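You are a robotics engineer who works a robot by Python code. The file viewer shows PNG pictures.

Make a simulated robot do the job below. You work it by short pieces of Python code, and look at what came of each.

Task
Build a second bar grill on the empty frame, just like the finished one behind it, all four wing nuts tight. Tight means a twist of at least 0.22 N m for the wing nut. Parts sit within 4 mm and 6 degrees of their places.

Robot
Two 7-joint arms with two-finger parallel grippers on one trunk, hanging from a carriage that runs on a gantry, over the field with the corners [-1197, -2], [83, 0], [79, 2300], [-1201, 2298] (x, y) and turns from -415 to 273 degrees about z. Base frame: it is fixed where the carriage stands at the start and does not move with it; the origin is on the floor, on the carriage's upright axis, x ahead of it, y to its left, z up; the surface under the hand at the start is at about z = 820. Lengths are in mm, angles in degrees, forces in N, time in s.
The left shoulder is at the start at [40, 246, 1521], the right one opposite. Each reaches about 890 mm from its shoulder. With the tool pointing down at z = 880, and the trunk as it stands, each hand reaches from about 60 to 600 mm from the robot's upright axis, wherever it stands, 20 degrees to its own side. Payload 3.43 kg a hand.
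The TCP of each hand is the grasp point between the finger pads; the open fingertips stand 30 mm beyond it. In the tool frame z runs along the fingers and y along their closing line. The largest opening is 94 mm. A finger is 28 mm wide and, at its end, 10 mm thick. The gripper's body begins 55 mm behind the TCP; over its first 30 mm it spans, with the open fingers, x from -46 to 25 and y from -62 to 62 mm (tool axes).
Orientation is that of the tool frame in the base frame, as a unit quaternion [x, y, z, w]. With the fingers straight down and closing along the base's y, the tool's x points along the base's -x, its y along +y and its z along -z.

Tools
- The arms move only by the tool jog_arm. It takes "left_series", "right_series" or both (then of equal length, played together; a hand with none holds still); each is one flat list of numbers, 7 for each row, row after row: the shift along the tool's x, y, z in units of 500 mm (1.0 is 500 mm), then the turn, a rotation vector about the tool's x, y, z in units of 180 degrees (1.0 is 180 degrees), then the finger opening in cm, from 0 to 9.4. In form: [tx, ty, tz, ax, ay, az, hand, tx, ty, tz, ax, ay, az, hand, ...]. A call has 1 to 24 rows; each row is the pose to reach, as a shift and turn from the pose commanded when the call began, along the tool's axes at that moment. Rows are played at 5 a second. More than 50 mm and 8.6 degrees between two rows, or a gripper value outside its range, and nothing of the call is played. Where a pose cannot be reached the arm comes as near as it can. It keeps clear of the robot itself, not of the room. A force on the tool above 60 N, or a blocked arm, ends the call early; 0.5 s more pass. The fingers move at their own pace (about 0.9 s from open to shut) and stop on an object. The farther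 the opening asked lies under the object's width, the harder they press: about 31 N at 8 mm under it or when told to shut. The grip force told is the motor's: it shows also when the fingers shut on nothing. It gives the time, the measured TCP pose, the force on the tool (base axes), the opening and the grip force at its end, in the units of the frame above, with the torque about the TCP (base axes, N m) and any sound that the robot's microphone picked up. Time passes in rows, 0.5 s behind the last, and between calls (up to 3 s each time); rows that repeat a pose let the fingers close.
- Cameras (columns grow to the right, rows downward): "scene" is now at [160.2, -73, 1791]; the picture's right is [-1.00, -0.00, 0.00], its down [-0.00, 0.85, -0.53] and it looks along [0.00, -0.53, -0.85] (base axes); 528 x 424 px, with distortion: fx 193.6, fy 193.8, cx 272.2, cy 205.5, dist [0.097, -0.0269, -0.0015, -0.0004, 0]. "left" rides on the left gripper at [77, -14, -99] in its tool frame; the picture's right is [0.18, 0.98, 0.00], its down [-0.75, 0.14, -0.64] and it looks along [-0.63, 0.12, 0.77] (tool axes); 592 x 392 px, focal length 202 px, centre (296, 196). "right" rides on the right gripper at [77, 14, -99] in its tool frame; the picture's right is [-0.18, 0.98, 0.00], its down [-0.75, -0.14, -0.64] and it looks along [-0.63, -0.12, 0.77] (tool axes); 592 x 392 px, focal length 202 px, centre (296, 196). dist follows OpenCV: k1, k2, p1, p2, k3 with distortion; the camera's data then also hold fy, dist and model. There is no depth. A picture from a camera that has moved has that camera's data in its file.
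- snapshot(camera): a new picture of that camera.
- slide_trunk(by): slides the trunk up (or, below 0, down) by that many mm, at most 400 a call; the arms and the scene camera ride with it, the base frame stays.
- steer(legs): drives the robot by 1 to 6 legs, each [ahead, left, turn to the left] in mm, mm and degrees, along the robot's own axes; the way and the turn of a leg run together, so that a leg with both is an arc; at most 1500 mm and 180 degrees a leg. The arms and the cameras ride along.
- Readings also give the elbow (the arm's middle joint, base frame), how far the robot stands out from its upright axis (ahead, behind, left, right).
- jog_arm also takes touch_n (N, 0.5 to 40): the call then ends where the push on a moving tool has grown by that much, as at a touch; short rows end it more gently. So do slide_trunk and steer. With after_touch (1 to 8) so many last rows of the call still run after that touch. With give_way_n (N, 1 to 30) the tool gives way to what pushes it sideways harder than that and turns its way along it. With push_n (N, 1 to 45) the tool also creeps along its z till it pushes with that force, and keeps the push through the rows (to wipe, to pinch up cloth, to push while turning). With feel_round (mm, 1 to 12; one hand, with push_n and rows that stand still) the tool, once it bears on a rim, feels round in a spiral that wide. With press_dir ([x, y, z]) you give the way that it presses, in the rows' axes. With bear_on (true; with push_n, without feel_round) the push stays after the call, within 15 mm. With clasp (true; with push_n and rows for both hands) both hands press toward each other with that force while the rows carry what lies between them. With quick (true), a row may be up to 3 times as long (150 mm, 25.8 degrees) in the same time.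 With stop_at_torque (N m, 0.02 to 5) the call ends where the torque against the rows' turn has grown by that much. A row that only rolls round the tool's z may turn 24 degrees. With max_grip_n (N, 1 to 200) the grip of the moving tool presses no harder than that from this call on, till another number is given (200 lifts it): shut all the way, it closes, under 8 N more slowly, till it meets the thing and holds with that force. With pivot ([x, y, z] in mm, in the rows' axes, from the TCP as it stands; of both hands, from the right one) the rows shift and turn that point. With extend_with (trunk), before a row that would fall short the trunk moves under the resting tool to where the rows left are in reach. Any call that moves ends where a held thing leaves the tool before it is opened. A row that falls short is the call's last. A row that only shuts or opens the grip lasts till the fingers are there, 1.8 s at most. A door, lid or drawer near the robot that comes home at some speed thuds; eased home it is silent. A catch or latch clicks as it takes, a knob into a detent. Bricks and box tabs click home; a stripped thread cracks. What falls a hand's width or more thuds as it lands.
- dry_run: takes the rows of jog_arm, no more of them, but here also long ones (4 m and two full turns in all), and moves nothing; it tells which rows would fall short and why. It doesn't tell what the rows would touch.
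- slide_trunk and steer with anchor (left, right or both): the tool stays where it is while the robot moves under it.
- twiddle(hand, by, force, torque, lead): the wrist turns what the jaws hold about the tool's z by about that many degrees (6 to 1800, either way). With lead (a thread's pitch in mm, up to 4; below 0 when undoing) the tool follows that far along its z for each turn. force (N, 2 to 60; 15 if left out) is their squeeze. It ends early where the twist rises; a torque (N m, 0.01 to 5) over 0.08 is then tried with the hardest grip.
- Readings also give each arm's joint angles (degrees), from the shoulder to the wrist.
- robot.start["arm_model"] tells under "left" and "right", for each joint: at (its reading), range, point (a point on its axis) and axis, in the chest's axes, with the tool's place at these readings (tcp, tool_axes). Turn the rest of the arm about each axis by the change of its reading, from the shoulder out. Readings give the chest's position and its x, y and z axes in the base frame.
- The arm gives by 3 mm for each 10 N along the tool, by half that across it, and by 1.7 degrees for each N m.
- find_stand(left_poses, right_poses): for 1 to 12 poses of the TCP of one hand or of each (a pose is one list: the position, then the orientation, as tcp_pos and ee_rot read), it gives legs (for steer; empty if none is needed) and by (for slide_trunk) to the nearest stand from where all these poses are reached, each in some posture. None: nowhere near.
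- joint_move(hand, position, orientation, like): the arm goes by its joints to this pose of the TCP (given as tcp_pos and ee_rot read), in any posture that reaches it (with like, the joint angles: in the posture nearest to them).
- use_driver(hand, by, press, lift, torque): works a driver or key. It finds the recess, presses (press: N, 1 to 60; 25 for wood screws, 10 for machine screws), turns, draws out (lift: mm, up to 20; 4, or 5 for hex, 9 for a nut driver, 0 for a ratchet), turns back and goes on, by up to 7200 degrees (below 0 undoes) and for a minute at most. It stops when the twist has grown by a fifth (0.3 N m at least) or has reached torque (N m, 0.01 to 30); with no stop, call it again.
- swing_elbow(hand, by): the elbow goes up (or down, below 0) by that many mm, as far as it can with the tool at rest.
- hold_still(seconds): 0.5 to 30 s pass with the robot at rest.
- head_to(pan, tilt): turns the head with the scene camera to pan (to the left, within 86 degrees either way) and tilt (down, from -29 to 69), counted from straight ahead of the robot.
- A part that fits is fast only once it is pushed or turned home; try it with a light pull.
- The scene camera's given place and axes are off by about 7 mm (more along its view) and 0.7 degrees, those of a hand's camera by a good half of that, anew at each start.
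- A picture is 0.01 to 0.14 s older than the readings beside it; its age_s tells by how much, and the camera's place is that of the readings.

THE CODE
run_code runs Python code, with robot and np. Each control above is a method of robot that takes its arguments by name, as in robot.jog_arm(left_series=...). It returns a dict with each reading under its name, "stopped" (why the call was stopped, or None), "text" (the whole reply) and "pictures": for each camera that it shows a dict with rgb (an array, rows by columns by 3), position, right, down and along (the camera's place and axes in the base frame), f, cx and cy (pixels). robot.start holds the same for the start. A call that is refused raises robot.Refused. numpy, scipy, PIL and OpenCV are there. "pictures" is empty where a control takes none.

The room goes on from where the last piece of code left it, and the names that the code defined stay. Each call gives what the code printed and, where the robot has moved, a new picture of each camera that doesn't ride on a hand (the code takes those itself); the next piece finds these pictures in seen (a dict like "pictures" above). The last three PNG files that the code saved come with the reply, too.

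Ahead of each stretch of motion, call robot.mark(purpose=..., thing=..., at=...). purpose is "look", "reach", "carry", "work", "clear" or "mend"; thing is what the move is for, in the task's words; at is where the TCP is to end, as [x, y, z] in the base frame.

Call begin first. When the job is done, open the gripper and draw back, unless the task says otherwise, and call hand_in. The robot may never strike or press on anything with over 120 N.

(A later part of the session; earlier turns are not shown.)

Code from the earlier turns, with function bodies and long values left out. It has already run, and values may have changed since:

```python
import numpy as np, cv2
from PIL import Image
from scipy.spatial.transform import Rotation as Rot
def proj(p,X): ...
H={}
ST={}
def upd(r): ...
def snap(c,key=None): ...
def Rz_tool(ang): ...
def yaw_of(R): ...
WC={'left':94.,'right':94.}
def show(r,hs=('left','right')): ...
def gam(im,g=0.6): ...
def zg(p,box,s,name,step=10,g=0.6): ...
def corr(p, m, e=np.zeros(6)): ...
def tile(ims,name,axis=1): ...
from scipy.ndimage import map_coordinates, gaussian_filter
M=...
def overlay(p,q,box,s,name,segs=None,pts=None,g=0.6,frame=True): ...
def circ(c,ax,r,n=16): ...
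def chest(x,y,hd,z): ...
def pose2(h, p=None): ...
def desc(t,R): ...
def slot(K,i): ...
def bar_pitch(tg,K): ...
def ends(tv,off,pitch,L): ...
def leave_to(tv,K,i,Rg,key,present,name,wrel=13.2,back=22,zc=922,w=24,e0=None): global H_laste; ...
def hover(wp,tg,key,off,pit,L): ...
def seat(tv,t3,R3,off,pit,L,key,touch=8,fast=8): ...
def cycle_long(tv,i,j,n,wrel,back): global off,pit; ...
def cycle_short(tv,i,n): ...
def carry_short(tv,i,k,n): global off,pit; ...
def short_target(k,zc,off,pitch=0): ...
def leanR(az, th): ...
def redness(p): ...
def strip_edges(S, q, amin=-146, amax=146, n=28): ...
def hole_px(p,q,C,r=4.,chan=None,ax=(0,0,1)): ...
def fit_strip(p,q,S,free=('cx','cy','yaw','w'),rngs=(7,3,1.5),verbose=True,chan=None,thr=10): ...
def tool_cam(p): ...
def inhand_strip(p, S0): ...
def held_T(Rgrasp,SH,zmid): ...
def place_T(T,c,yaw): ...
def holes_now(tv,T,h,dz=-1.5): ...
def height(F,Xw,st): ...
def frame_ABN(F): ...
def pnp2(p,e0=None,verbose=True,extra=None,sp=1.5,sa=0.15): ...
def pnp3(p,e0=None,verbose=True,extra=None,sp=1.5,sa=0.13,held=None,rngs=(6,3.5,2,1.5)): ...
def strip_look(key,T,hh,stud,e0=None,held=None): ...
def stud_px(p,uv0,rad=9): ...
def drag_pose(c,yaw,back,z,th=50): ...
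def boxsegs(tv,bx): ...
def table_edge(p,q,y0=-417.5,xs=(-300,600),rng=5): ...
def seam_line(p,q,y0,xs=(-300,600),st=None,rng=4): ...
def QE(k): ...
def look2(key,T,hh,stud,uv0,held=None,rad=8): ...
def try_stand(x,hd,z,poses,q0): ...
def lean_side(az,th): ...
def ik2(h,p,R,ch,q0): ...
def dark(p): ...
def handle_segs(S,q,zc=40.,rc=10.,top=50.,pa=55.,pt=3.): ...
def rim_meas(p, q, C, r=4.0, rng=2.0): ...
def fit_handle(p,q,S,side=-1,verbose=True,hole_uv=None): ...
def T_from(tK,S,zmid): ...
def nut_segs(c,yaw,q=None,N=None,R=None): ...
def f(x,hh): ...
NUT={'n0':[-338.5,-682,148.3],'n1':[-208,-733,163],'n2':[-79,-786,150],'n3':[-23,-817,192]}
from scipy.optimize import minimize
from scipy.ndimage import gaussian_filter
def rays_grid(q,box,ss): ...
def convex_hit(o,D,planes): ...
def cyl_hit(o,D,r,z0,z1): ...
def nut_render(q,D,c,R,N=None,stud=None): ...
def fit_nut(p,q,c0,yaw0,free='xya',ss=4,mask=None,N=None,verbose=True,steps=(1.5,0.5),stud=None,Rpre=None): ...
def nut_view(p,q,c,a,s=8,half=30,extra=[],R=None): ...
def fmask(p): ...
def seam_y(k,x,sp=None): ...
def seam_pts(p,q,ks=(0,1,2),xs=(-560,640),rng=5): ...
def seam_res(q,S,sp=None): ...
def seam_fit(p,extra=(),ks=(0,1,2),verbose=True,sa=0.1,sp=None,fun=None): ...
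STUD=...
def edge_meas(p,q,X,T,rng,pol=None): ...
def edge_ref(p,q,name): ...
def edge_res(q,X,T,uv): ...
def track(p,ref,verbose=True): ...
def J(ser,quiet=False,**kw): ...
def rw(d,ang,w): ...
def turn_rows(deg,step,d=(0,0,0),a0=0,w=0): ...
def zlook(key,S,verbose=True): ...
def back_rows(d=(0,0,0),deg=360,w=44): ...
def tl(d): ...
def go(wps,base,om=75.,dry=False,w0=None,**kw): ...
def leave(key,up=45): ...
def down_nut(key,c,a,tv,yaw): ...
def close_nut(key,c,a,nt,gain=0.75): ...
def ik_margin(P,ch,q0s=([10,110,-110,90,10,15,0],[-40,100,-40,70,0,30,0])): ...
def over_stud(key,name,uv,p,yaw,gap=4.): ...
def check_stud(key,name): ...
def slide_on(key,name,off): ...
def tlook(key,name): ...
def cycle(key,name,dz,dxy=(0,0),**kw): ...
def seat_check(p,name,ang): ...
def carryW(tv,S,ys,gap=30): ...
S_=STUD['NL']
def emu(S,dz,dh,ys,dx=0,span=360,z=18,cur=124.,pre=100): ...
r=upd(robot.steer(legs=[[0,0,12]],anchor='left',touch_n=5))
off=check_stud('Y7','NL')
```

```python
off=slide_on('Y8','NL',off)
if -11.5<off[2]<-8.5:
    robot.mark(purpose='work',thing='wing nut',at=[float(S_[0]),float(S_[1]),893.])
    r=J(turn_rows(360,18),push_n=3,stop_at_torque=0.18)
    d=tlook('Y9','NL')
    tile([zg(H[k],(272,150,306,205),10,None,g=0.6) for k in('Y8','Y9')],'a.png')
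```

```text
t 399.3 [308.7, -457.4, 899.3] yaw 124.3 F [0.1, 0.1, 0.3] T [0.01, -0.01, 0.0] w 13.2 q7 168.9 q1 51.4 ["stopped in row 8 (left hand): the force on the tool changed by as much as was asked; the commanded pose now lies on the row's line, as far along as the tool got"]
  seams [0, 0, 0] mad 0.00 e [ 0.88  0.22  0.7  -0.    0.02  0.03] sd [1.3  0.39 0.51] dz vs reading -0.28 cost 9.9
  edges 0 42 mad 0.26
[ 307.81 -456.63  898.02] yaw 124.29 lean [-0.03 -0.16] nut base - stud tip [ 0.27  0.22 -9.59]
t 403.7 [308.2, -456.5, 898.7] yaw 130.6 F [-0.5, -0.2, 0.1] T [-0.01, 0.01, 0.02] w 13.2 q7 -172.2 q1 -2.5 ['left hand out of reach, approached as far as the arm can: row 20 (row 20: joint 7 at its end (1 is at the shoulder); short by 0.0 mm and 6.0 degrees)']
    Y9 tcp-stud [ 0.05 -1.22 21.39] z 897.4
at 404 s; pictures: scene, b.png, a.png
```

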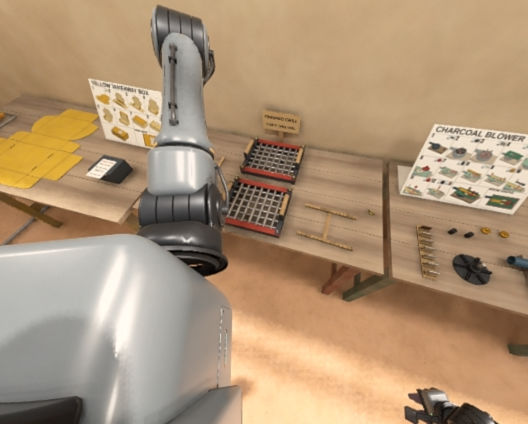

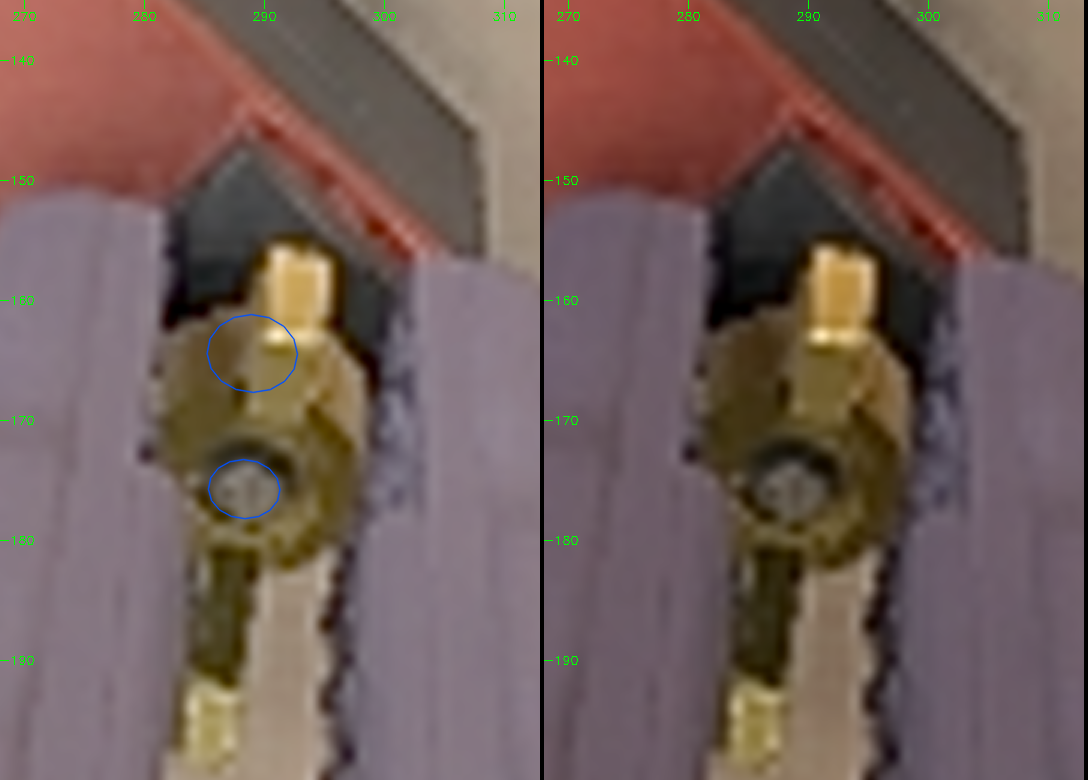

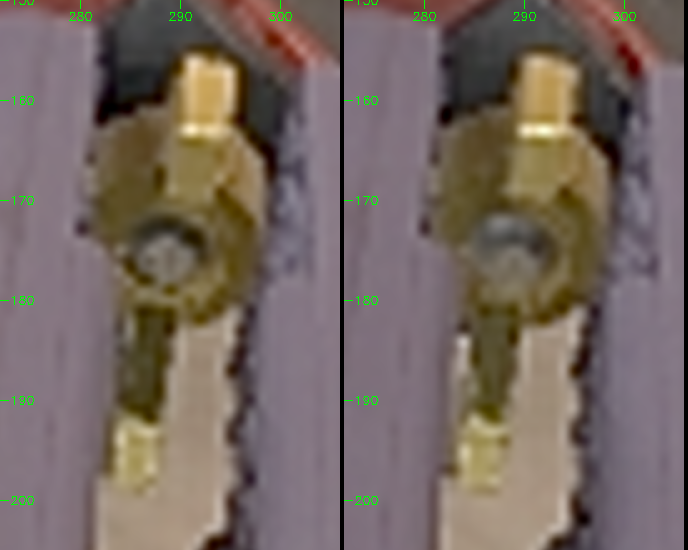

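```python
for bk,fwd in((362,356),(364,358),(366,360)):
    print(bk,fwd,robot.dry_run(left_series=turn_rows(-bk,40)+turn_rows(fwd,40,a0=-bk))['text'])
print(ST["left joints allow a turn about the tool's z of"],ST['left_joint angles'])
```

```text
362 356 every row is in reach
364 358 every row is in reach
366 360 every row is in reach
[0.0, -360.0] [-2.5, 112.7, -106.9, 126.8, 18.5, -12.2, -172.2]
at 404 s; pictures: scene
```

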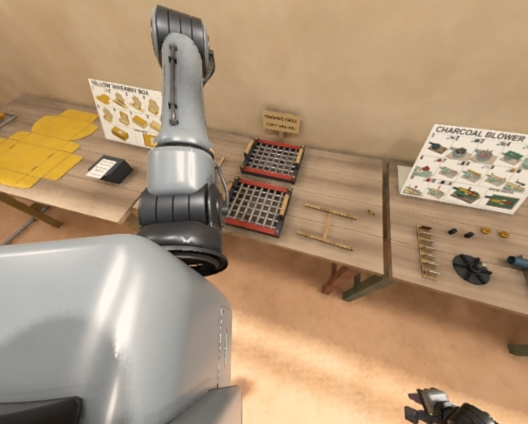

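```python
def cycle(key,name,dz,dxy=(0,0),bk=360,fwd=360,**kw):
    r=J(back_rows(tl([dxy[0],dxy[1],dz]),bk))
    if r['stopped'] or 'out of reach' in r['text']: r['stopped']=r['stopped'] or 'reach'; snap('left',key+'a'); return r
    tlook(key+'a',name)
    if abs(r['left_gripper_width']-13.1)>1.0: print('odd grip'); r['stopped']='odd grip'; return r
    r=J(turn_rows(fwd,23.9),stop_at_torque=0.18,**kw)
    if not r['stopped']: tlook(key+'b',name)
    else: snap('left',key+'b')
    return r
r=cycle('Y10','NL',0.0,bk=364,fwd=357)
tile([zg(H[k],(272,150,306,205),8,None,g=0.6) for k in('Y9','Y10a','Y10b') if k in H],'b.png')
```

```text
t 410.0 [308.5, -456.9, 897.2] yaw 134.7 F [0.2, 0.0, 0.8] T [-0.01, -0.02, -0.02] w 13.2 q7 172.7 q1 69.4 []
    Y10a tcp-stud [ 0.62 -0.54 20.33] z 896.3
t 414.0 [308.5, -456.9, 896.1] yaw 137.4 F [0.8, -2.4, -3.8] T [-0.07, 0.02, -0.04] w 13.2 q7 -168.4 q1 13.8 []
    Y10b tcp-stud [ 0.98 -0.6  18.88] z 894.9
at 414 s; pictures: scene, b.png
```

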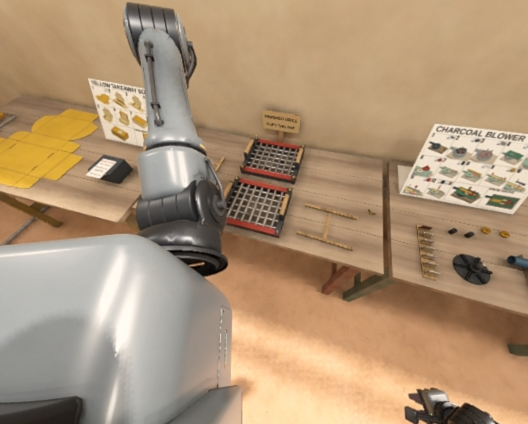

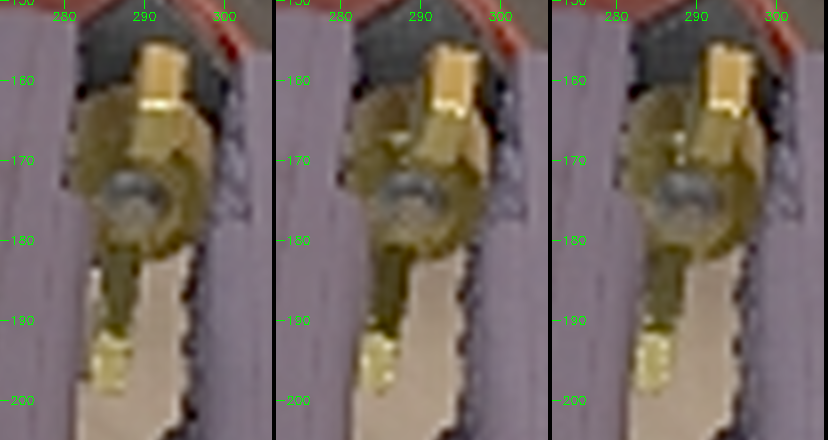

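```python
r=cycle('Y11','NL',-0.9,(-0.3,0.3),bk=357,fwd=357)
if not r['stopped']: r=cycle('Y12','NL',-1.0,bk=357,fwd=357)
tile([zg(H[k],(272,150,306,205),8,None,g=0.6) for k in('Y11a','Y11b','Y12a','Y12b') if k in H],'b.png')
```

```text
t 420.3 [308.5, -456.6, 897.6] yaw 134.6 F [2.0, 1.9, 2.8] T [-0.02, 0.02, 0.0] w 13.0 q7 172.8 q1 69.3 []
    Y11a tcp-stud [ 0.1  -0.03 20.86] z 896.9
t 423.7 [307.7, -456.4, 895.2] yaw 137.5 F [1.1, -1.4, 2.4] T [-0.02, -0.01, 0.03] w 13.0 q7 -168.1 q1 14.2 []
    Y11b tcp-stud [ 0.63 -0.81 18.61] z 894.6
t 429.6 [308.0, -456.1, 895.3] yaw 134.7 F [0.4, 0.2, -0.2] T [0.0, -0.01, -0.02] w 13.3 q7 172.6 q1 69.6 []
    Y12a tcp-stud [-0.27  0.35 18.5 ] z 894.5
t 433.1 [307.8, -457.0, 895.1] yaw 137.7 F [2.8, -0.1, 0.7] T [0.01, 0.0, -0.03] w 13.3 q7 -167.8 q1 13.3 []
    Y12b tcp-stud [-0.13  0.34 17.84] z 893.8
at 433 s; pictures: scene, b.png
```

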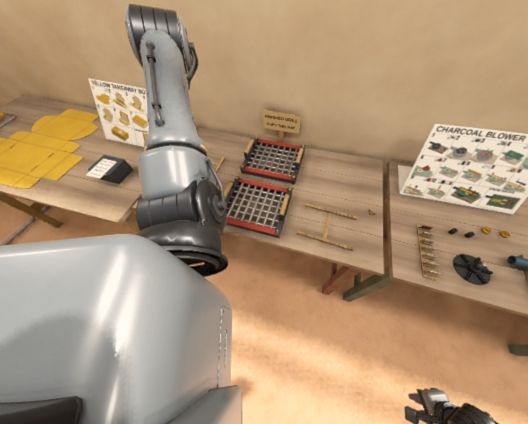

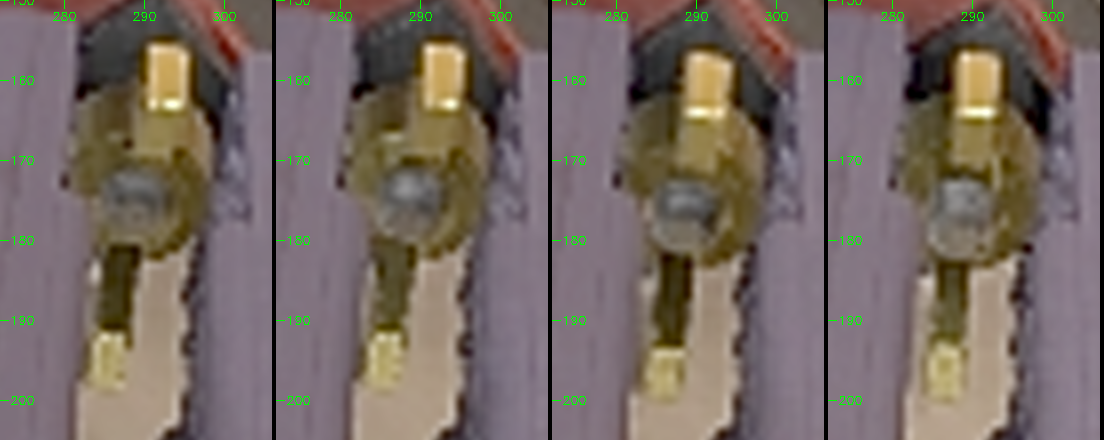

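```python
r=J(back_rows(tl([0,0,-0.2]),180)); snap('left','Y13a')
r=J(turn_rows(168,7),stop_at_torque=0.33); snap('left','Y13b')
tile([zg(H[k],(272,150,306,205),10,None,g=0.6) for k in('Y13a','Y13b')],'b.png')
```

```text
t 437.0 [307.8, -457.2, 895.2] yaw -42.3 F [0.6, 0.7, 0.2] T [0.07, -0.04, 0.02] w 13.3 q7 7.1 q1 37.4 []
t 440.2 [308.8, -456.1, 893.6] yaw -108.0 F [3.3, 2.4, 0.2] T [-0.1, -0.04, -0.06] w 12.7 q7 -56.0 q1 27.9 ['stopped in row 10 (left hand): the torque grew by the amount asked; the commanded pose is now the measured one']
at 440 s; pictures: scene, b.png
```

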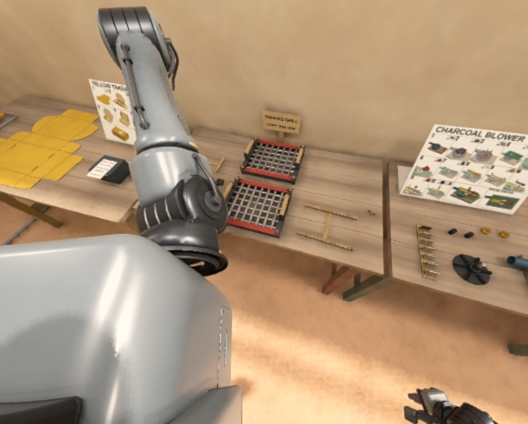

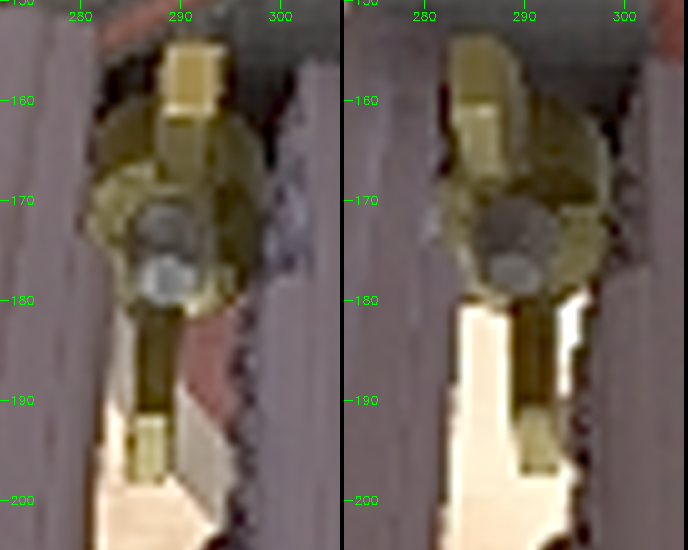

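```python
r=J(turn_rows(5,1.7)+rw((0,0,0),5,0),stop_at_torque=0.8); snap('left','Y14')
tile([zg(H[k],(272,150,306,205),10,None,g=0.6) for k in('Y13b','Y14')],'b.png')
```

```text
t 441.4 [308.8, -456.1, 893.6] yaw -112.2 F [1.8, 0.6, 0.1] T [0.26, -0.22, 0.3] w 12.8 q7 -60.3 q1 27.1 []
at 441 s; pictures: scene, b.png
```

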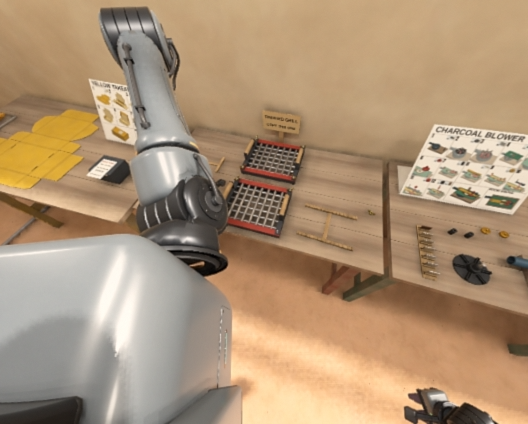

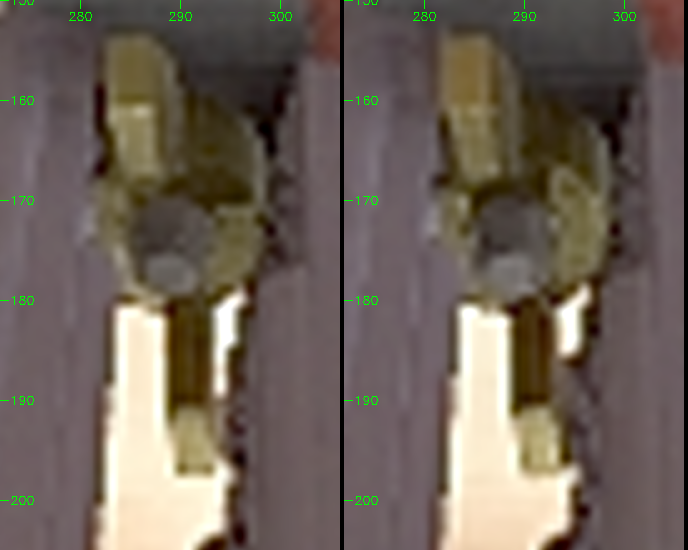

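```python
r=J(turn_rows(4,2),stop_at_torque=0.4); snap('left','Y15')
bx,by,hd=ST['robot x, y, heading']; print(bx,by,hd,ST['chest position'])
TG={'NR':STUD['NR']+[0,0,18],'n0':[-338,-682,852]}
q0s=([10,110,-110,90,10,15,0],[-40,100,-40,70,0,30,0],[30,70,-50,50,-70,-10,0],[0,100,-60,70,-20,20,0])
for z in(1330,1380):
  for x in(76,0,-80,-160):
    for h_ in(170,185,202):
        print(z,x,h_,{k:(int(m[0]),m[1].astype(int).tolist()) for k,P in TG.items() for m in [ik_margin(P,chest(x,1,h_,z),q0s)]})
```

```text
t 442.1 [308.8, -456.1, 893.6] yaw -115.9 F [1.9, 0.5, -0.1] T [0.06, -0.14, 0.41] w 12.8 q7 -63.6 q1 26.5 []
74.5 -2.2 -157.9 [75.7, 0.6, 1329.9]
1330 76 170 {'NR': (11, [-32, 108, -86, 133, 31, -22]), 'n0': (32, [57, 80, -99, 55, -51, 18])}
1330 76 185 {'NR': (8, [54, 115, -118, 135, -31, -25]), 'n0': (28, [73, 53, -116, 37, -55, 23])}
1330 76 202 {'NR': (12, [59, 94, -103, 131, -54, -25]), 'n0': (7, [58, 18, 11, 11, 0, -71])}
1330 0 170 {'NR': (15, [-28, 99, -104, 129, 46, -21]), 'n0': (46, [-16, 93, -38, 72, -38, 17])}
1330 0 185 {'NR': (9, [-32, 112, -77, 135, 21, -23]), 'n0': (30, [73, 70, -111, 61, -54, 12])}
1330 0 202 {'NR': (10, [65, 107, -116, 134, -44, -26]), 'n0': (29, [41, 26, 13, 36, -55, -78])}
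1330 -80 170 {'NR': (22, [-34, 87, -112, 121, 61, -19]), 'n0': (46, [16, 100, -83, 83, -23, 16])}
1330 -80 185 {'NR': (14, [-29, 105, -95, 130, 37, -19]), 'n0': (32, [65, 83, -104, 75, -51, 6])}
1330 -80 202 {'NR': (10, [45, 116, -115, 134, -24, -22]), 'n0': (28, [78, 55, -115, 60, -56, 10])}
1330 -160 170 {'NR': (13, [-47, 75, -109, 109, 71, -17]), 'n0': (42, [0, 104, -87, 90, -3, 15])}
1330 -160 185 {'NR': (22, [-28, 96, -110, 121, 50, -15]), 'n0': (46, [-11, 95, -42, 86, -38, 8])}
1330 -160 202 {'NR': (14, [-28, 113, -83, 129, 22, -16]), 'n0': (29, [76, 68, -112, 74, -55, 4])}
1380 76 170 {'NR': (18, [-22, 100, -90, 126, 23, -24]), 'n0': (40, [51, 72, -103, 46, -43, 23])}
1380 76 185 {'NR': (16, [27, 102, -104, 128, -15, -26]), 'n0': (32, [31, 32, 31, 35, -30, -76])}
1380 76 202 {'NR': (20, [-16, 87, -33, 124, -47, -28]), 'n0': (-78, [55, 18, 12, 10, 0, -64])}
1380 0 170 {'NR': (22, [-23, 92, -103, 122, 40, -23]), 'n0': (47, [34, 84, -90, 64, -36, 17])}
1380 0 185 {'NR': (16, [-21, 102, -81, 127, 13, -25]), 'n0': (35, [63, 64, -107, 52, -49, 14])}
1380 0 202 {'NR': (17, [40, 98, -104, 127, -30, -27]), 'n0': (33, [38, 21, 16, 35, -25, -76])}
1380 -80 170 {'NR': (29, [-31, 82, -109, 114, 55, -22]), 'n0': (54, [5, 92, -76, 76, -20, 16])}
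1380 -80 185 {'NR': (21, [-21, 98, -97, 123, 30, -21]), 'n0': (39, [55, 77, -101, 68, -45, 8])}
1380 -80 202 {'NR': (17, [19, 103, -101, 127, -10, -23]), 'n0': (31, [69, 49, -111, 50, -52, 12])}
1380 -160 170 {'NR': (19, [-41, 71, -108, 103, 64, -20]), 'n0': (50, [7, 96, -93, 82, -4, 14])}
1380 -160 185 {'NR': (29, [-26, 90, -107, 115, 45, -18]), 'n0': (46, [35, 87, -88, 78, -38, 7])}
1380 -160 202 {'NR': (21, [-18, 104, -86, 122, 15, -18]), 'n0': (34, [66, 63, -108, 66, -50, 5])}
at 442 s; pictures: scene
```

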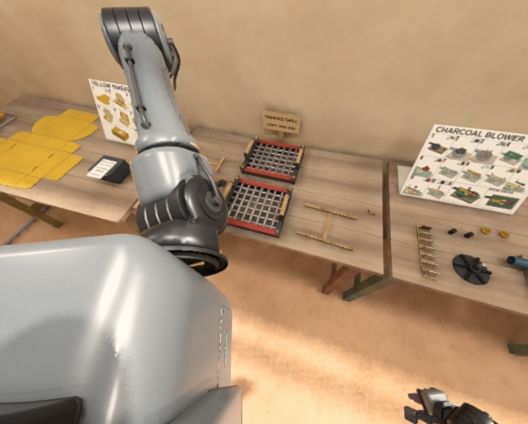

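```python
b=leave('Y16',up=75); H['Y16']['held']=[]
base=pose2('left'); cur=yaw_of(base[1]); bx,by,hd=ST['robot x, y, heading']; hd%=360
def rel(P,st):
    Rr=Rot.from_euler('z',hd-st[2],degrees=True); return np.array([bx,by,0])+Rr.apply(np.array(P)-[st[0],st[1],0])
def emu2(S,st,ys,z=18):
    d=base[1].inv().apply(rel(S+[0,0,z],st)-base[0]); a0=cur-(ys+hd-st[2])
    ser=rw(d-[0,0,60],a0*0.7,0)+rw(d,a0,0)
    for k in (1,2,3,4,5,6): ser+=rw(d,a0+60*k,0)
    o=robot.dry_run(left_series=[float(x) for x in ser])['text']
    return 'ok' if 'every row' in o else o[o.find('row'):o.find('degrees')].replace(' at its end (1 is at the shoulder)','').split('(')[1][:70]
for st in((-195,0,202),(-195,80,202),(-160,80,190),(-120,80,185),(-160,150,195),(-60,100,175)):
    print(st,{k:int(ik_margin(P,chest(st[0],st[1],st[2],1330),q0s)[0]) for k,P in TG.items()},[(int(st[2]+dy),emu2(STUD['NR'],st,st[2]+dy)) for dy in(-100,-85,-70,-55)])
pr=snap('right','RR'); Image.fromarray(cv2.resize(gam(pr['rgb'],0.8),None,fx=1.5,fy=1.5)).save('b.png'); print(pr['position'],pr['along'],pr['right'])
tile([seat_check(H['Y16'],'NL',-116+20)],'a.png')
```

```text
t=443.9 stopped=None
 left: [307.9, -456.2, 971.2] yaw -116.97 zax [ 0.01 -0.  ] F[0.1, -0.2, 0.8] T[0.0, -0.01, 0.01] w 33.8 g 0.0 q[20.9, 133.0, -116.6, 135.2, -1.1, -6.1, -66.6] el[311.8, -454.8, 1523.7]
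  >> left joints allow a turn about the tool's z of: [110.0, -240.0]
(-195, 0, 202) {'NR': 17, 'n0': 30} [(102, 'row 8: joint 1, 7; short by 1.0 mm and 18.0 '), (117, 'ok'), (132, 'ok'), (147, 'row 2: joint 2, 7; short by 7.0 mm and 10.0 ')]
(-195, 80, 202) {'NR': 27, 'n0': 29} [(102, 'row 8: joint 1, 7; short by 1.0 mm and 6.0 '), (117, 'ok'), (132, 'ok'), (147, 'row 2: joint 2, 7; short by 4.0 mm and 6.0 ')]
(-160, 80, 190) {'NR': 29, 'n0': 33} [(90, 'row 8: joint 1, 7; short by 2.0 mm and 18.0 '), (105, 'ok'), (120, 'ok'), (135, 'ok')]
(-120, 80, 185) {'NR': 27, 'n0': 34} [(85, 'row 8: joint 1, 7; short by 2.0 mm and 20.0 '), (100, 'row 8: joint 1, 7; short by 1.0 mm and 6.0 '), (115, 'ok'), (130, 'ok')]
(-160, 150, 195) {'NR': 35, 'n0': 33} [(95, 'row 8: joint 1, 7; short by 2.0 mm and 3.0 '), (110, 'ok'), (125, 'ok'), (140, 'ok')]
(-60, 100, 175) {'NR': 31, 'n0': 40} [(75, 'row 8: joint 7; short by 0.0 mm and 24.0 '), (90, 'row 8: joint 1, 7; short by 2.0 mm and 9.0 '), (105, 'ok'), (120, 'ok')]
[-410.   -71.6  887.9] [-0.63 -0.12 -0.76] [ 0.2  -0.98 -0.01]
NL free [ -0.06  -0.06 -14.75] on axis z 861.07 yaw -96.6
at 444 s; pictures: scene, b.png, a.png
```

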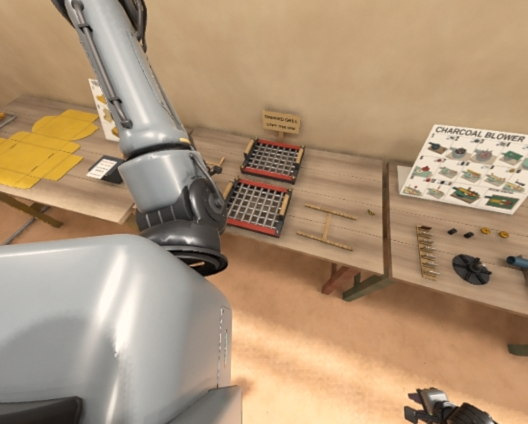

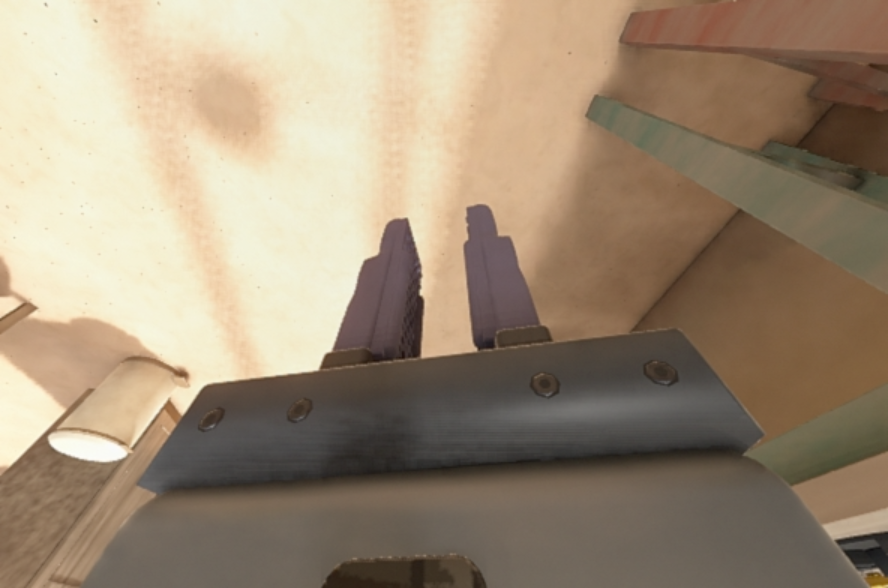

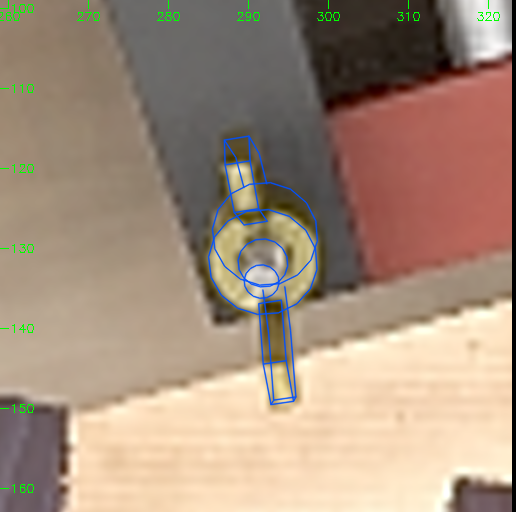

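```python
x,y,a=NUT['n0']
robot.mark(purpose='reach',thing='wing nut',at=[x,y,852])
st=(-160,80,190); m=np.radians((hd+st[2])/2); dx,dy=st[0]-bx,st[1]-by
leg=[float(dx*np.cos(m)+dy*np.sin(m)),float(-dx*np.sin(m)+dy*np.cos(m)),float(st[2]-hd)]; print(leg)
r=upd(robot.steer(legs=[leg])); show(r,['left']); print(r['robot x, y, heading'],r['chest position'],r['right_tcp_pos'])
b=pose2('left'); Rn=Rz_tool(a+180); y0=yaw_of(b[1])
W=[dict(p=[x+35,y+30,950],R=Rz_tool(a-180-10),v=300,b=50),dict(p=[x,y,885],R=Rn,w=32,v=160)]
r=go(W+[dict(p=[x,y,851])],b,dry=True)
if 'every row' in r['text']:
    r=go(W,b)
    p=snap('left','Z1'); p['held']=[]; q,tv=seam_fit(p); print(desc(*tv))
    c,a=fit_nut(p,q,[x,y,820.2],a,mask=fmask(p),steps=(2.5,1.0,0.4)); print('nut in tool',tv[1].inv().apply(c-tv[0]))
    tile([nut_view(p,q,c,a,8,40)],'a.png')
    Image.fromarray(cv2.resize(gam(p['rgb'],0.7),None,fx=2,fy=2,interpolation=cv2.INTER_CUBIC)).save('b.png')
```

```text
[202.63303925587647, -143.82955677442112, -12.099999999999994]
t=446.3 stopped=None
 left: [-27.3, -412.4, 969.3] yaw -128.92 zax [ 0.01 -0.01] F[0.1, -0.2, 0.0] T[0.0, 0.02, -0.01] w 33.8 g 0.0 q[20.9, 132.9, -116.6, 135.2, -1.1, -6.1, -66.5] el[-21.7, -415.5, 1519.9]
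[-159.9, 84.2, -170.2] [-159.2, 82.9, 1330.8] [-728.0, 115.1, 788.7]
every row is in reach
t=449.4 stopped=None
 left: [-337.7, -681.1, 886.7] yaw -31.69 zax [0. 0.] F[0.3, 0.9, -0.4] T[0.01, 0.01, -0.01] w 47.4 g 0.0 q[30.3, 81.2, -56.0, 59.3, -64.4, 6.1, 25.2] el[-154.4, -499.9, 1275.8]
  >> left joints allow a turn about the tool's z of: [200.0, -150.0]
  seams [50, 36, 38] mad 0.07 e [ 0.44  0.95 -0.35 -0.02 -0.05  0.01] sd [1.3  0.22 0.13] dz vs reading -0.81 cost 3.9
[-338.06 -680.72  885.34] yaw -31.76 lean [0.12 0.31]
  nut [-336.06 -680.55  820.2 ] 147.8 rms 8.9
nut in tool [ 1.68 -0.83 65.15]
at 450 s; pictures: scene, a.png, b.png
```

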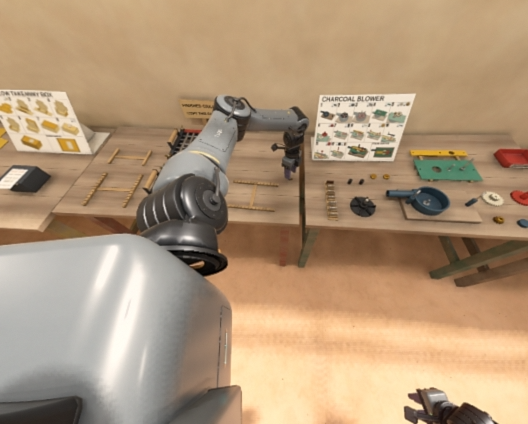

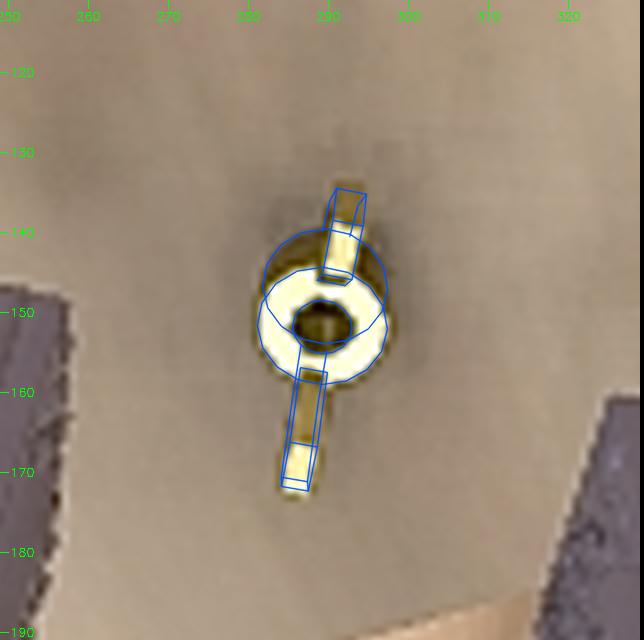

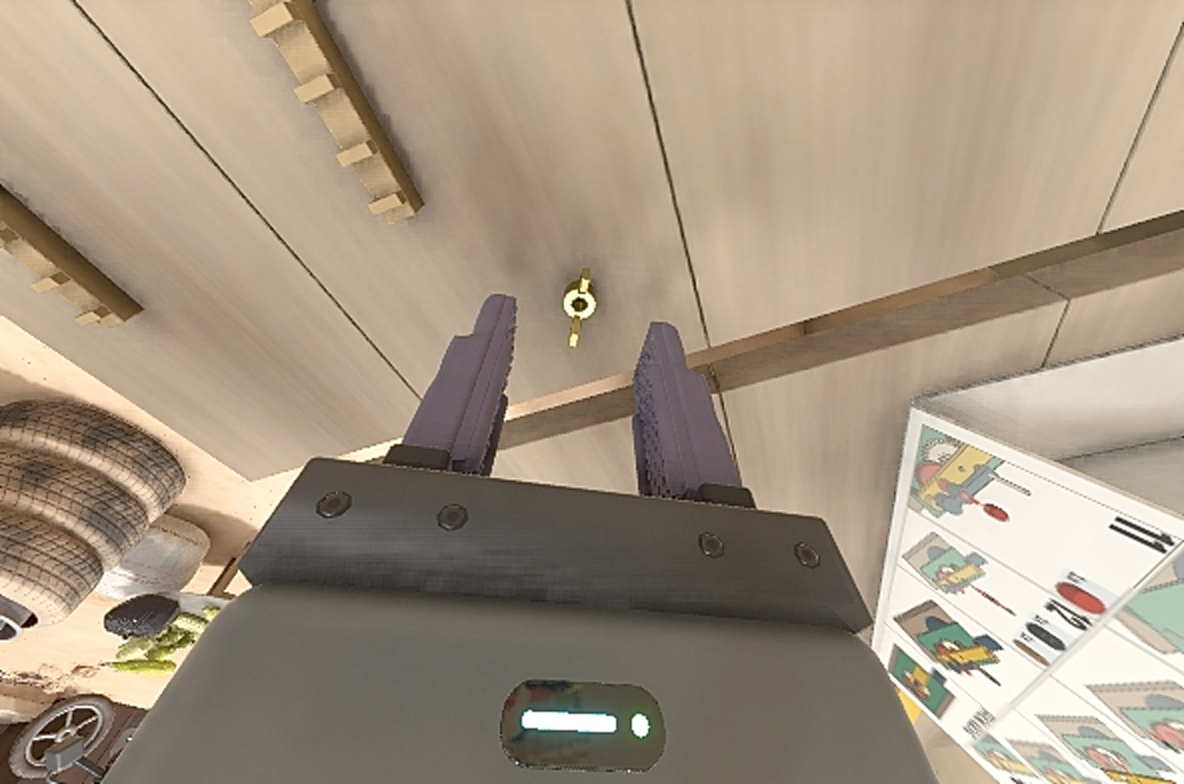

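```python
WC['left']=40
CMD,c,a,nt=down_nut('Z2',c,a,tv,a+180)
```

```text
t=450.9 stopped=None
 left: [-337.2, -682.6, 852.4] yaw -32.05 zax [0. 0.] F[-0.1, 0.5, 0.9] T[-0.02, -0.03, -0.02] w 23.9 g 0.0 q[29.3, 77.4, -57.0, 54.8, -61.4, 5.8, 23.2] el[-163.8, -497.1, 1252.2]
  >> left joints allow a turn about the tool's z of: [200.0, -160.0]
  seams [46, 54, 17] mad 0.09 e [-0.12  1.47 -0.75  0.08 -0.07  0.04] sd [1.3  0.17 0.16] dz vs reading -0.39 cost 6.0
[-336.97 -680.33  852.33] yaw -32.09 lean [0.12 0.05]
  nut [-336.25 -680.53  820.2 ] 148.2 rms 11.1
nut in tool [ 0.68 -0.16 32.13]
at 451 s; pictures: scene, a.png
```

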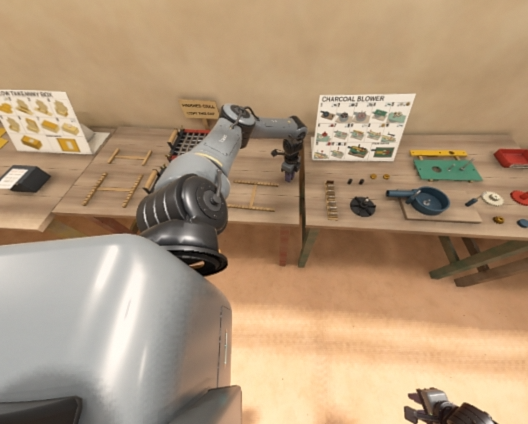

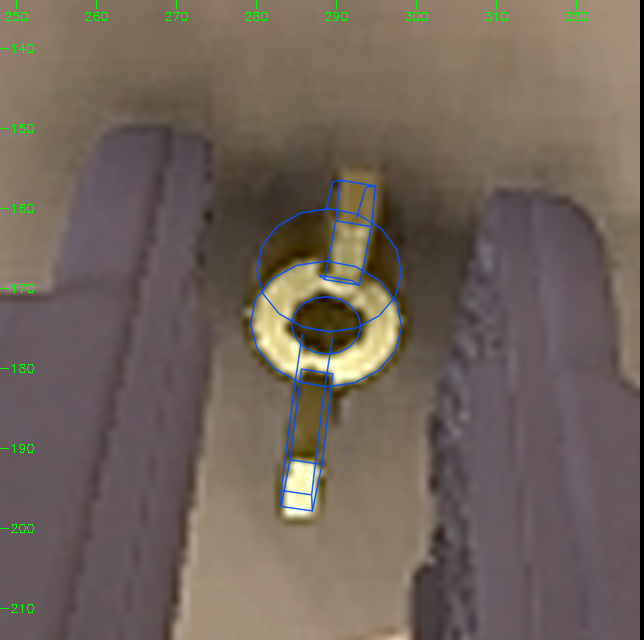

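```python
tv,NT=close_nut('Z3',c,a,np.array([0,0,32.]));  NT[1]=0
S_=STUD['NR']; W=carryW(tv,S_,120,gap=28)
r=go(W,tv,dry=True)
if 'every row' in r['text'] and abs(ST['left_gripper_width']-13.2)<0.6:
    robot.mark(purpose='carry',thing='wing nut',at=list(S_+[0,0,21.5]))
    go(W,tv)
    p=snap('left','Z4'); p['held']=[]; q,tv=seam_fit(p); print(desc(*tv),proj(q,S_))
    sg=circ(S_,[0,0,1],2.2)+circ(S_-[0,0,15.7],[0,0,1],4)
    tile([overlay(p,q,(0,0,592,392),2,None,sg,g=0.7)],'a.png'); tile([zg(p,(268,120,318,180),11,None),overlay(p,q,(268,120,318,180),11,None,sg,frame=False)],'b.png')
    print(robot.dry_run(left_series=rw((0,0,43),0,0)+turn_rows(360,45,(0,0,43))+turn_rows(-360,45,(0,0,43),360))['text'])
```

```text
t 451.6 [-337.2, -682.6, 852.4] yaw -32.0 F [0.0, -0.2, 0.0] T [0.01, -0.02, -0.04] w 13.3 q7 23.2 q1 29.3 []
  seams [51, 55, 18] mad 0.08 e [-0.12  1.36 -0.58  0.06 -0.07  0.04] sd [1.3  0.17 0.16] dz vs reading -0.22 cost 6.6
[-336.99 -680.5   852.49] yaw -32.08 lean [0.11 0.02]
  nut [-336.57 -680.55  820.2 ] 148.4 rms 13.5
nut in tool [ 0.34 -0.14 32.29]
every row is in reach
t=455.5 stopped=None
 left: [39.2, -458.8, 933.4] yaw 119.90 zax [-0.01 -0.  ] F[0.4, -1.2, 0.8] T[0.01, 0.0, 0.01] w 13.3 g 31.1 q[51.4, 139.9, -130.3, 118.9, -19.2, 1.5, 167.8] el[84.8, -364.8, 1464.7]
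  >> left joints allow a turn about the tool's z of: [360.0, -10.0]
  seams [62, 34, 0] mad 0.11 e [ 0.7   0.25 -0.87  0.06  0.03  0.05] sd [1.3  0.39 0.49] dz vs reading -0.60 cost 2.2
[  38.5  -458.81  932.99] yaw 119.91 lean [-0.34 -0.24] [290.93 151.39]
every row is in reach
at 455 s; pictures: scene, a.png, b.png
```

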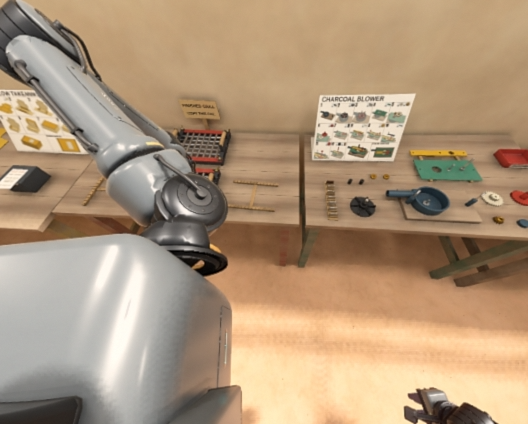

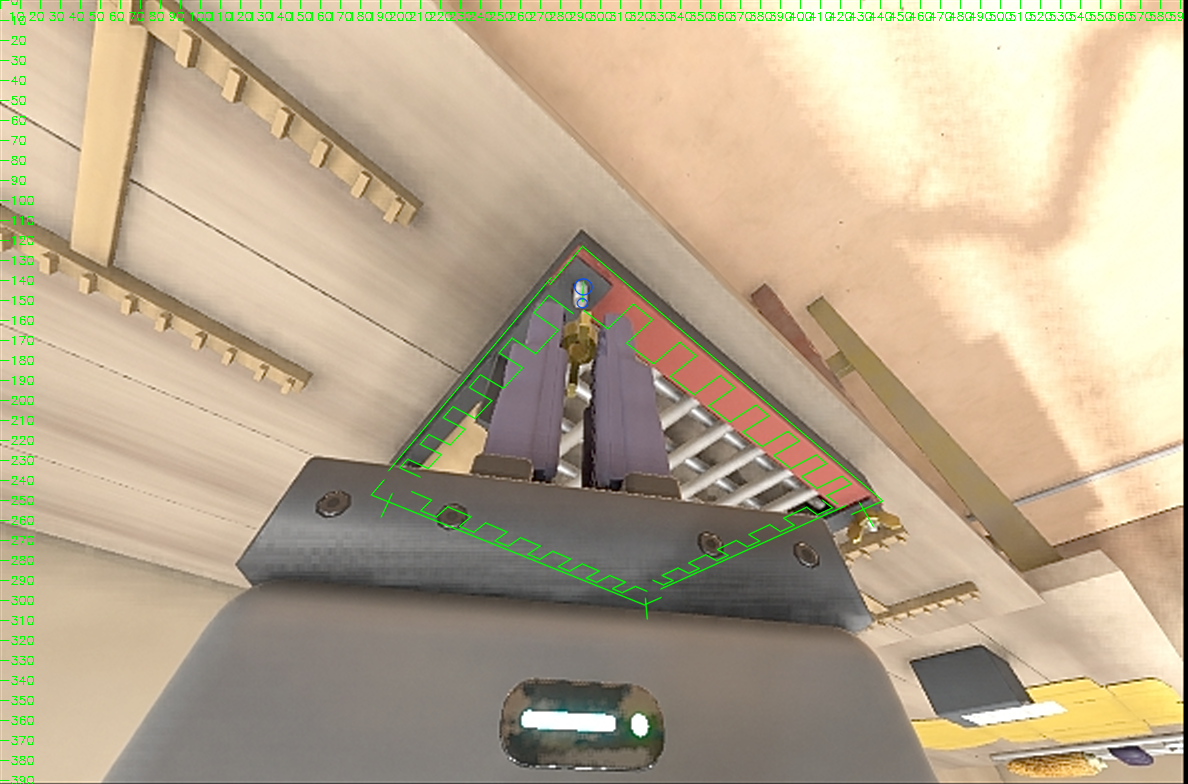

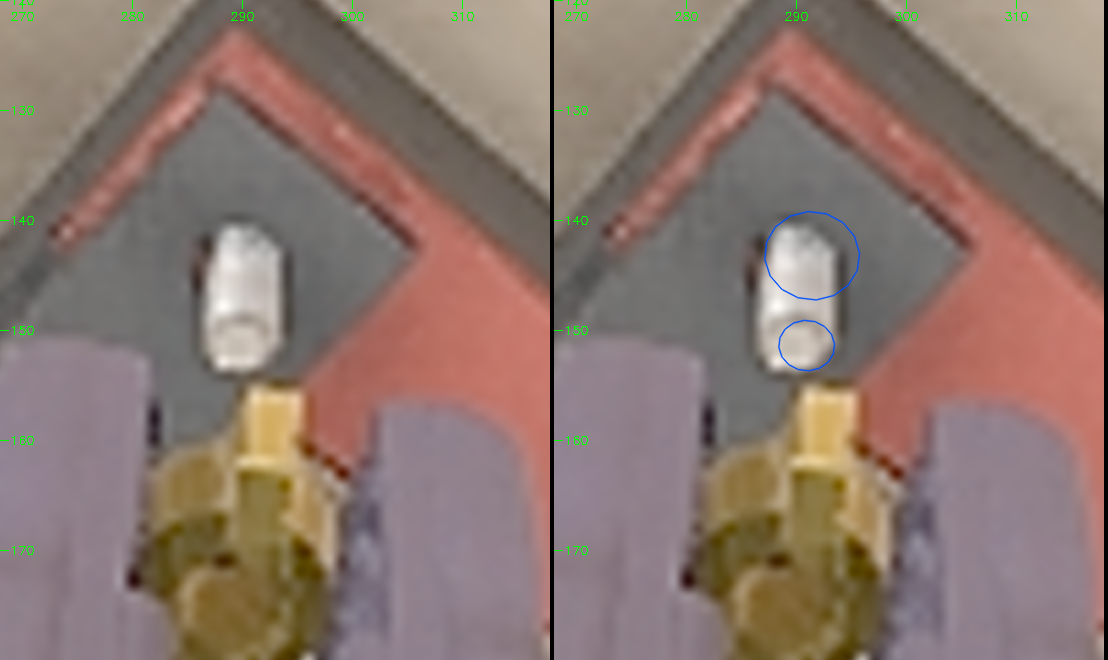

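```python
off=over_stud('Z5','NR',(289.9,151.25),p,120)
```

```text
seams [62, 34, 0] mad 0.09 e [ 1.32  0.57 -0.73  0.05  0.02  0.09] sd [0.42 0.31 0.47] dz vs reading -0.46 cost 3.0
t=457.2 stopped=None
 left: [38.0, -456.9, 912.5] yaw 119.74 zax [ 0. -0.] F[0.4, -0.1, -0.2] T[0.01, -0.01, 0.02] w 13.3 g 30.9 q[54.3, 137.0, -133.5, 117.0, -18.4, -0.5, 168.0] el[85.7, -376.6, 1449.7]
  >> left joints allow a turn about the tool's z of: [360.0, -10.0]
  seams [60, 22, 0] mad 0.11 e [-0.15 -1.44  0.26 -0.03  0.06  0.11] sd [0.36 0.25 0.43] dz vs reading -0.18 cost 6.4
  edges 3 38 mad 0.12
[  38.35 -457.86  911.85] yaw 119.93 lean [ 0.23 -0.18] nut base - stud tip [ 0.59 -0.49  3.56]
at 457 s; pictures: scene, b.png
```

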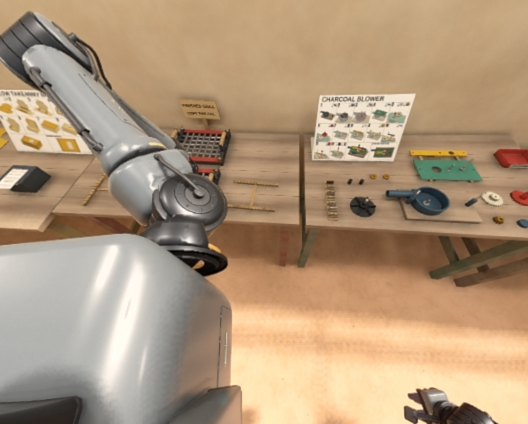

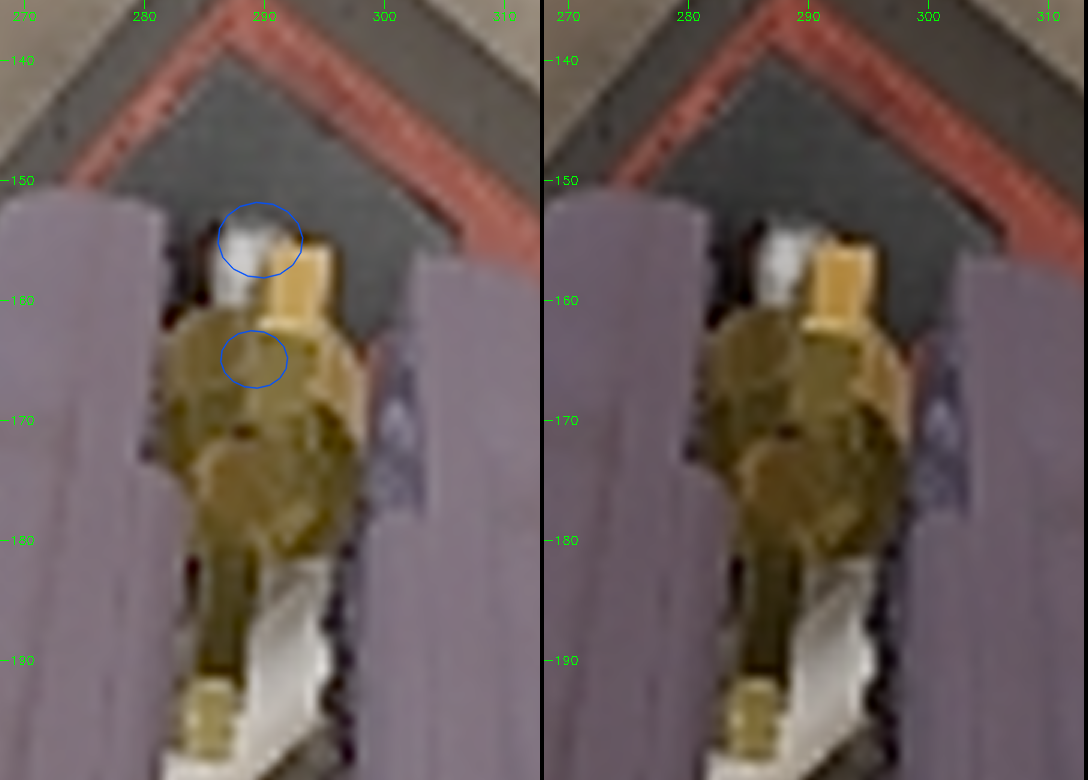

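```python
def corner_shift(k0,k1,name,z=858.5):
    S=STUD[name]; q0=corr(H[k0],M['left'],H[k0]['e']); q1=corr(H[k1],M['left'],H[k1]['e'])
    XX,YY=np.meshgrid(np.arange(-15,22,0.4),np.arange(-6,16,0.4)); X=np.stack([S[0]+XX,S[1]+YY,z+0*XX],-1)
    def samp(p,q,d):
        G=proj(q,X+[d[0],d[1],0]); im=p['rgb'].astype(float); ch=gaussian_filter((im[...,0]-im[...,1])/(im.sum(2)+30)*100,0.5)
        return map_coordinates(ch,[G[...,1],G[...,0]],order=3),G
    A,G0=samp(H[k0],q0,(0,0)); B,G1=samp(H[k1],q1,(0,0)); m=(G1[...,1]<149+np.clip(G1[...,0]-285,0,20)*0.25)&(np.hypot(XX,YY)>6)
    f=lambda d: -np.corrcoef(A[m],samp(H[k1],q1,d)[0][m])[0,1]
    s=minimize(f,[0,0],method='Nelder-Mead',options=dict(initial_simplex=[[0,0],[.7,0],[0,.7]])); print('corner seen at',s.x.round(2),'from the model, ncc %.3f'%-s.fun); return s.x
d=corner_shift('Z4','Z5','NR'); print('offset then',off[:2]-d)
q4=corr(H['Z4'],M['left'],H['Z4']['e']); sg=circ(S_,[0,0,1],2.2)+circ(S_-[0,0,15.7],[0,0,1],3)
q5=corr(H['Z5'],M['left'],H['Z5']['e'])
tile([overlay(H['Z4'],q4,(275,125,310,165),15,None,sg,frame=False,g=0.8),overlay(H['Z5'],q5,(275,135,310,175),15,None,sg,frame=False,g=0.45)],'b.png')
```

```text
corner seen at [0.11 0.05] from the model, ncc 0.988
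offset then [ 0.48 -0.54]
at 457 s; pictures: b.png
```

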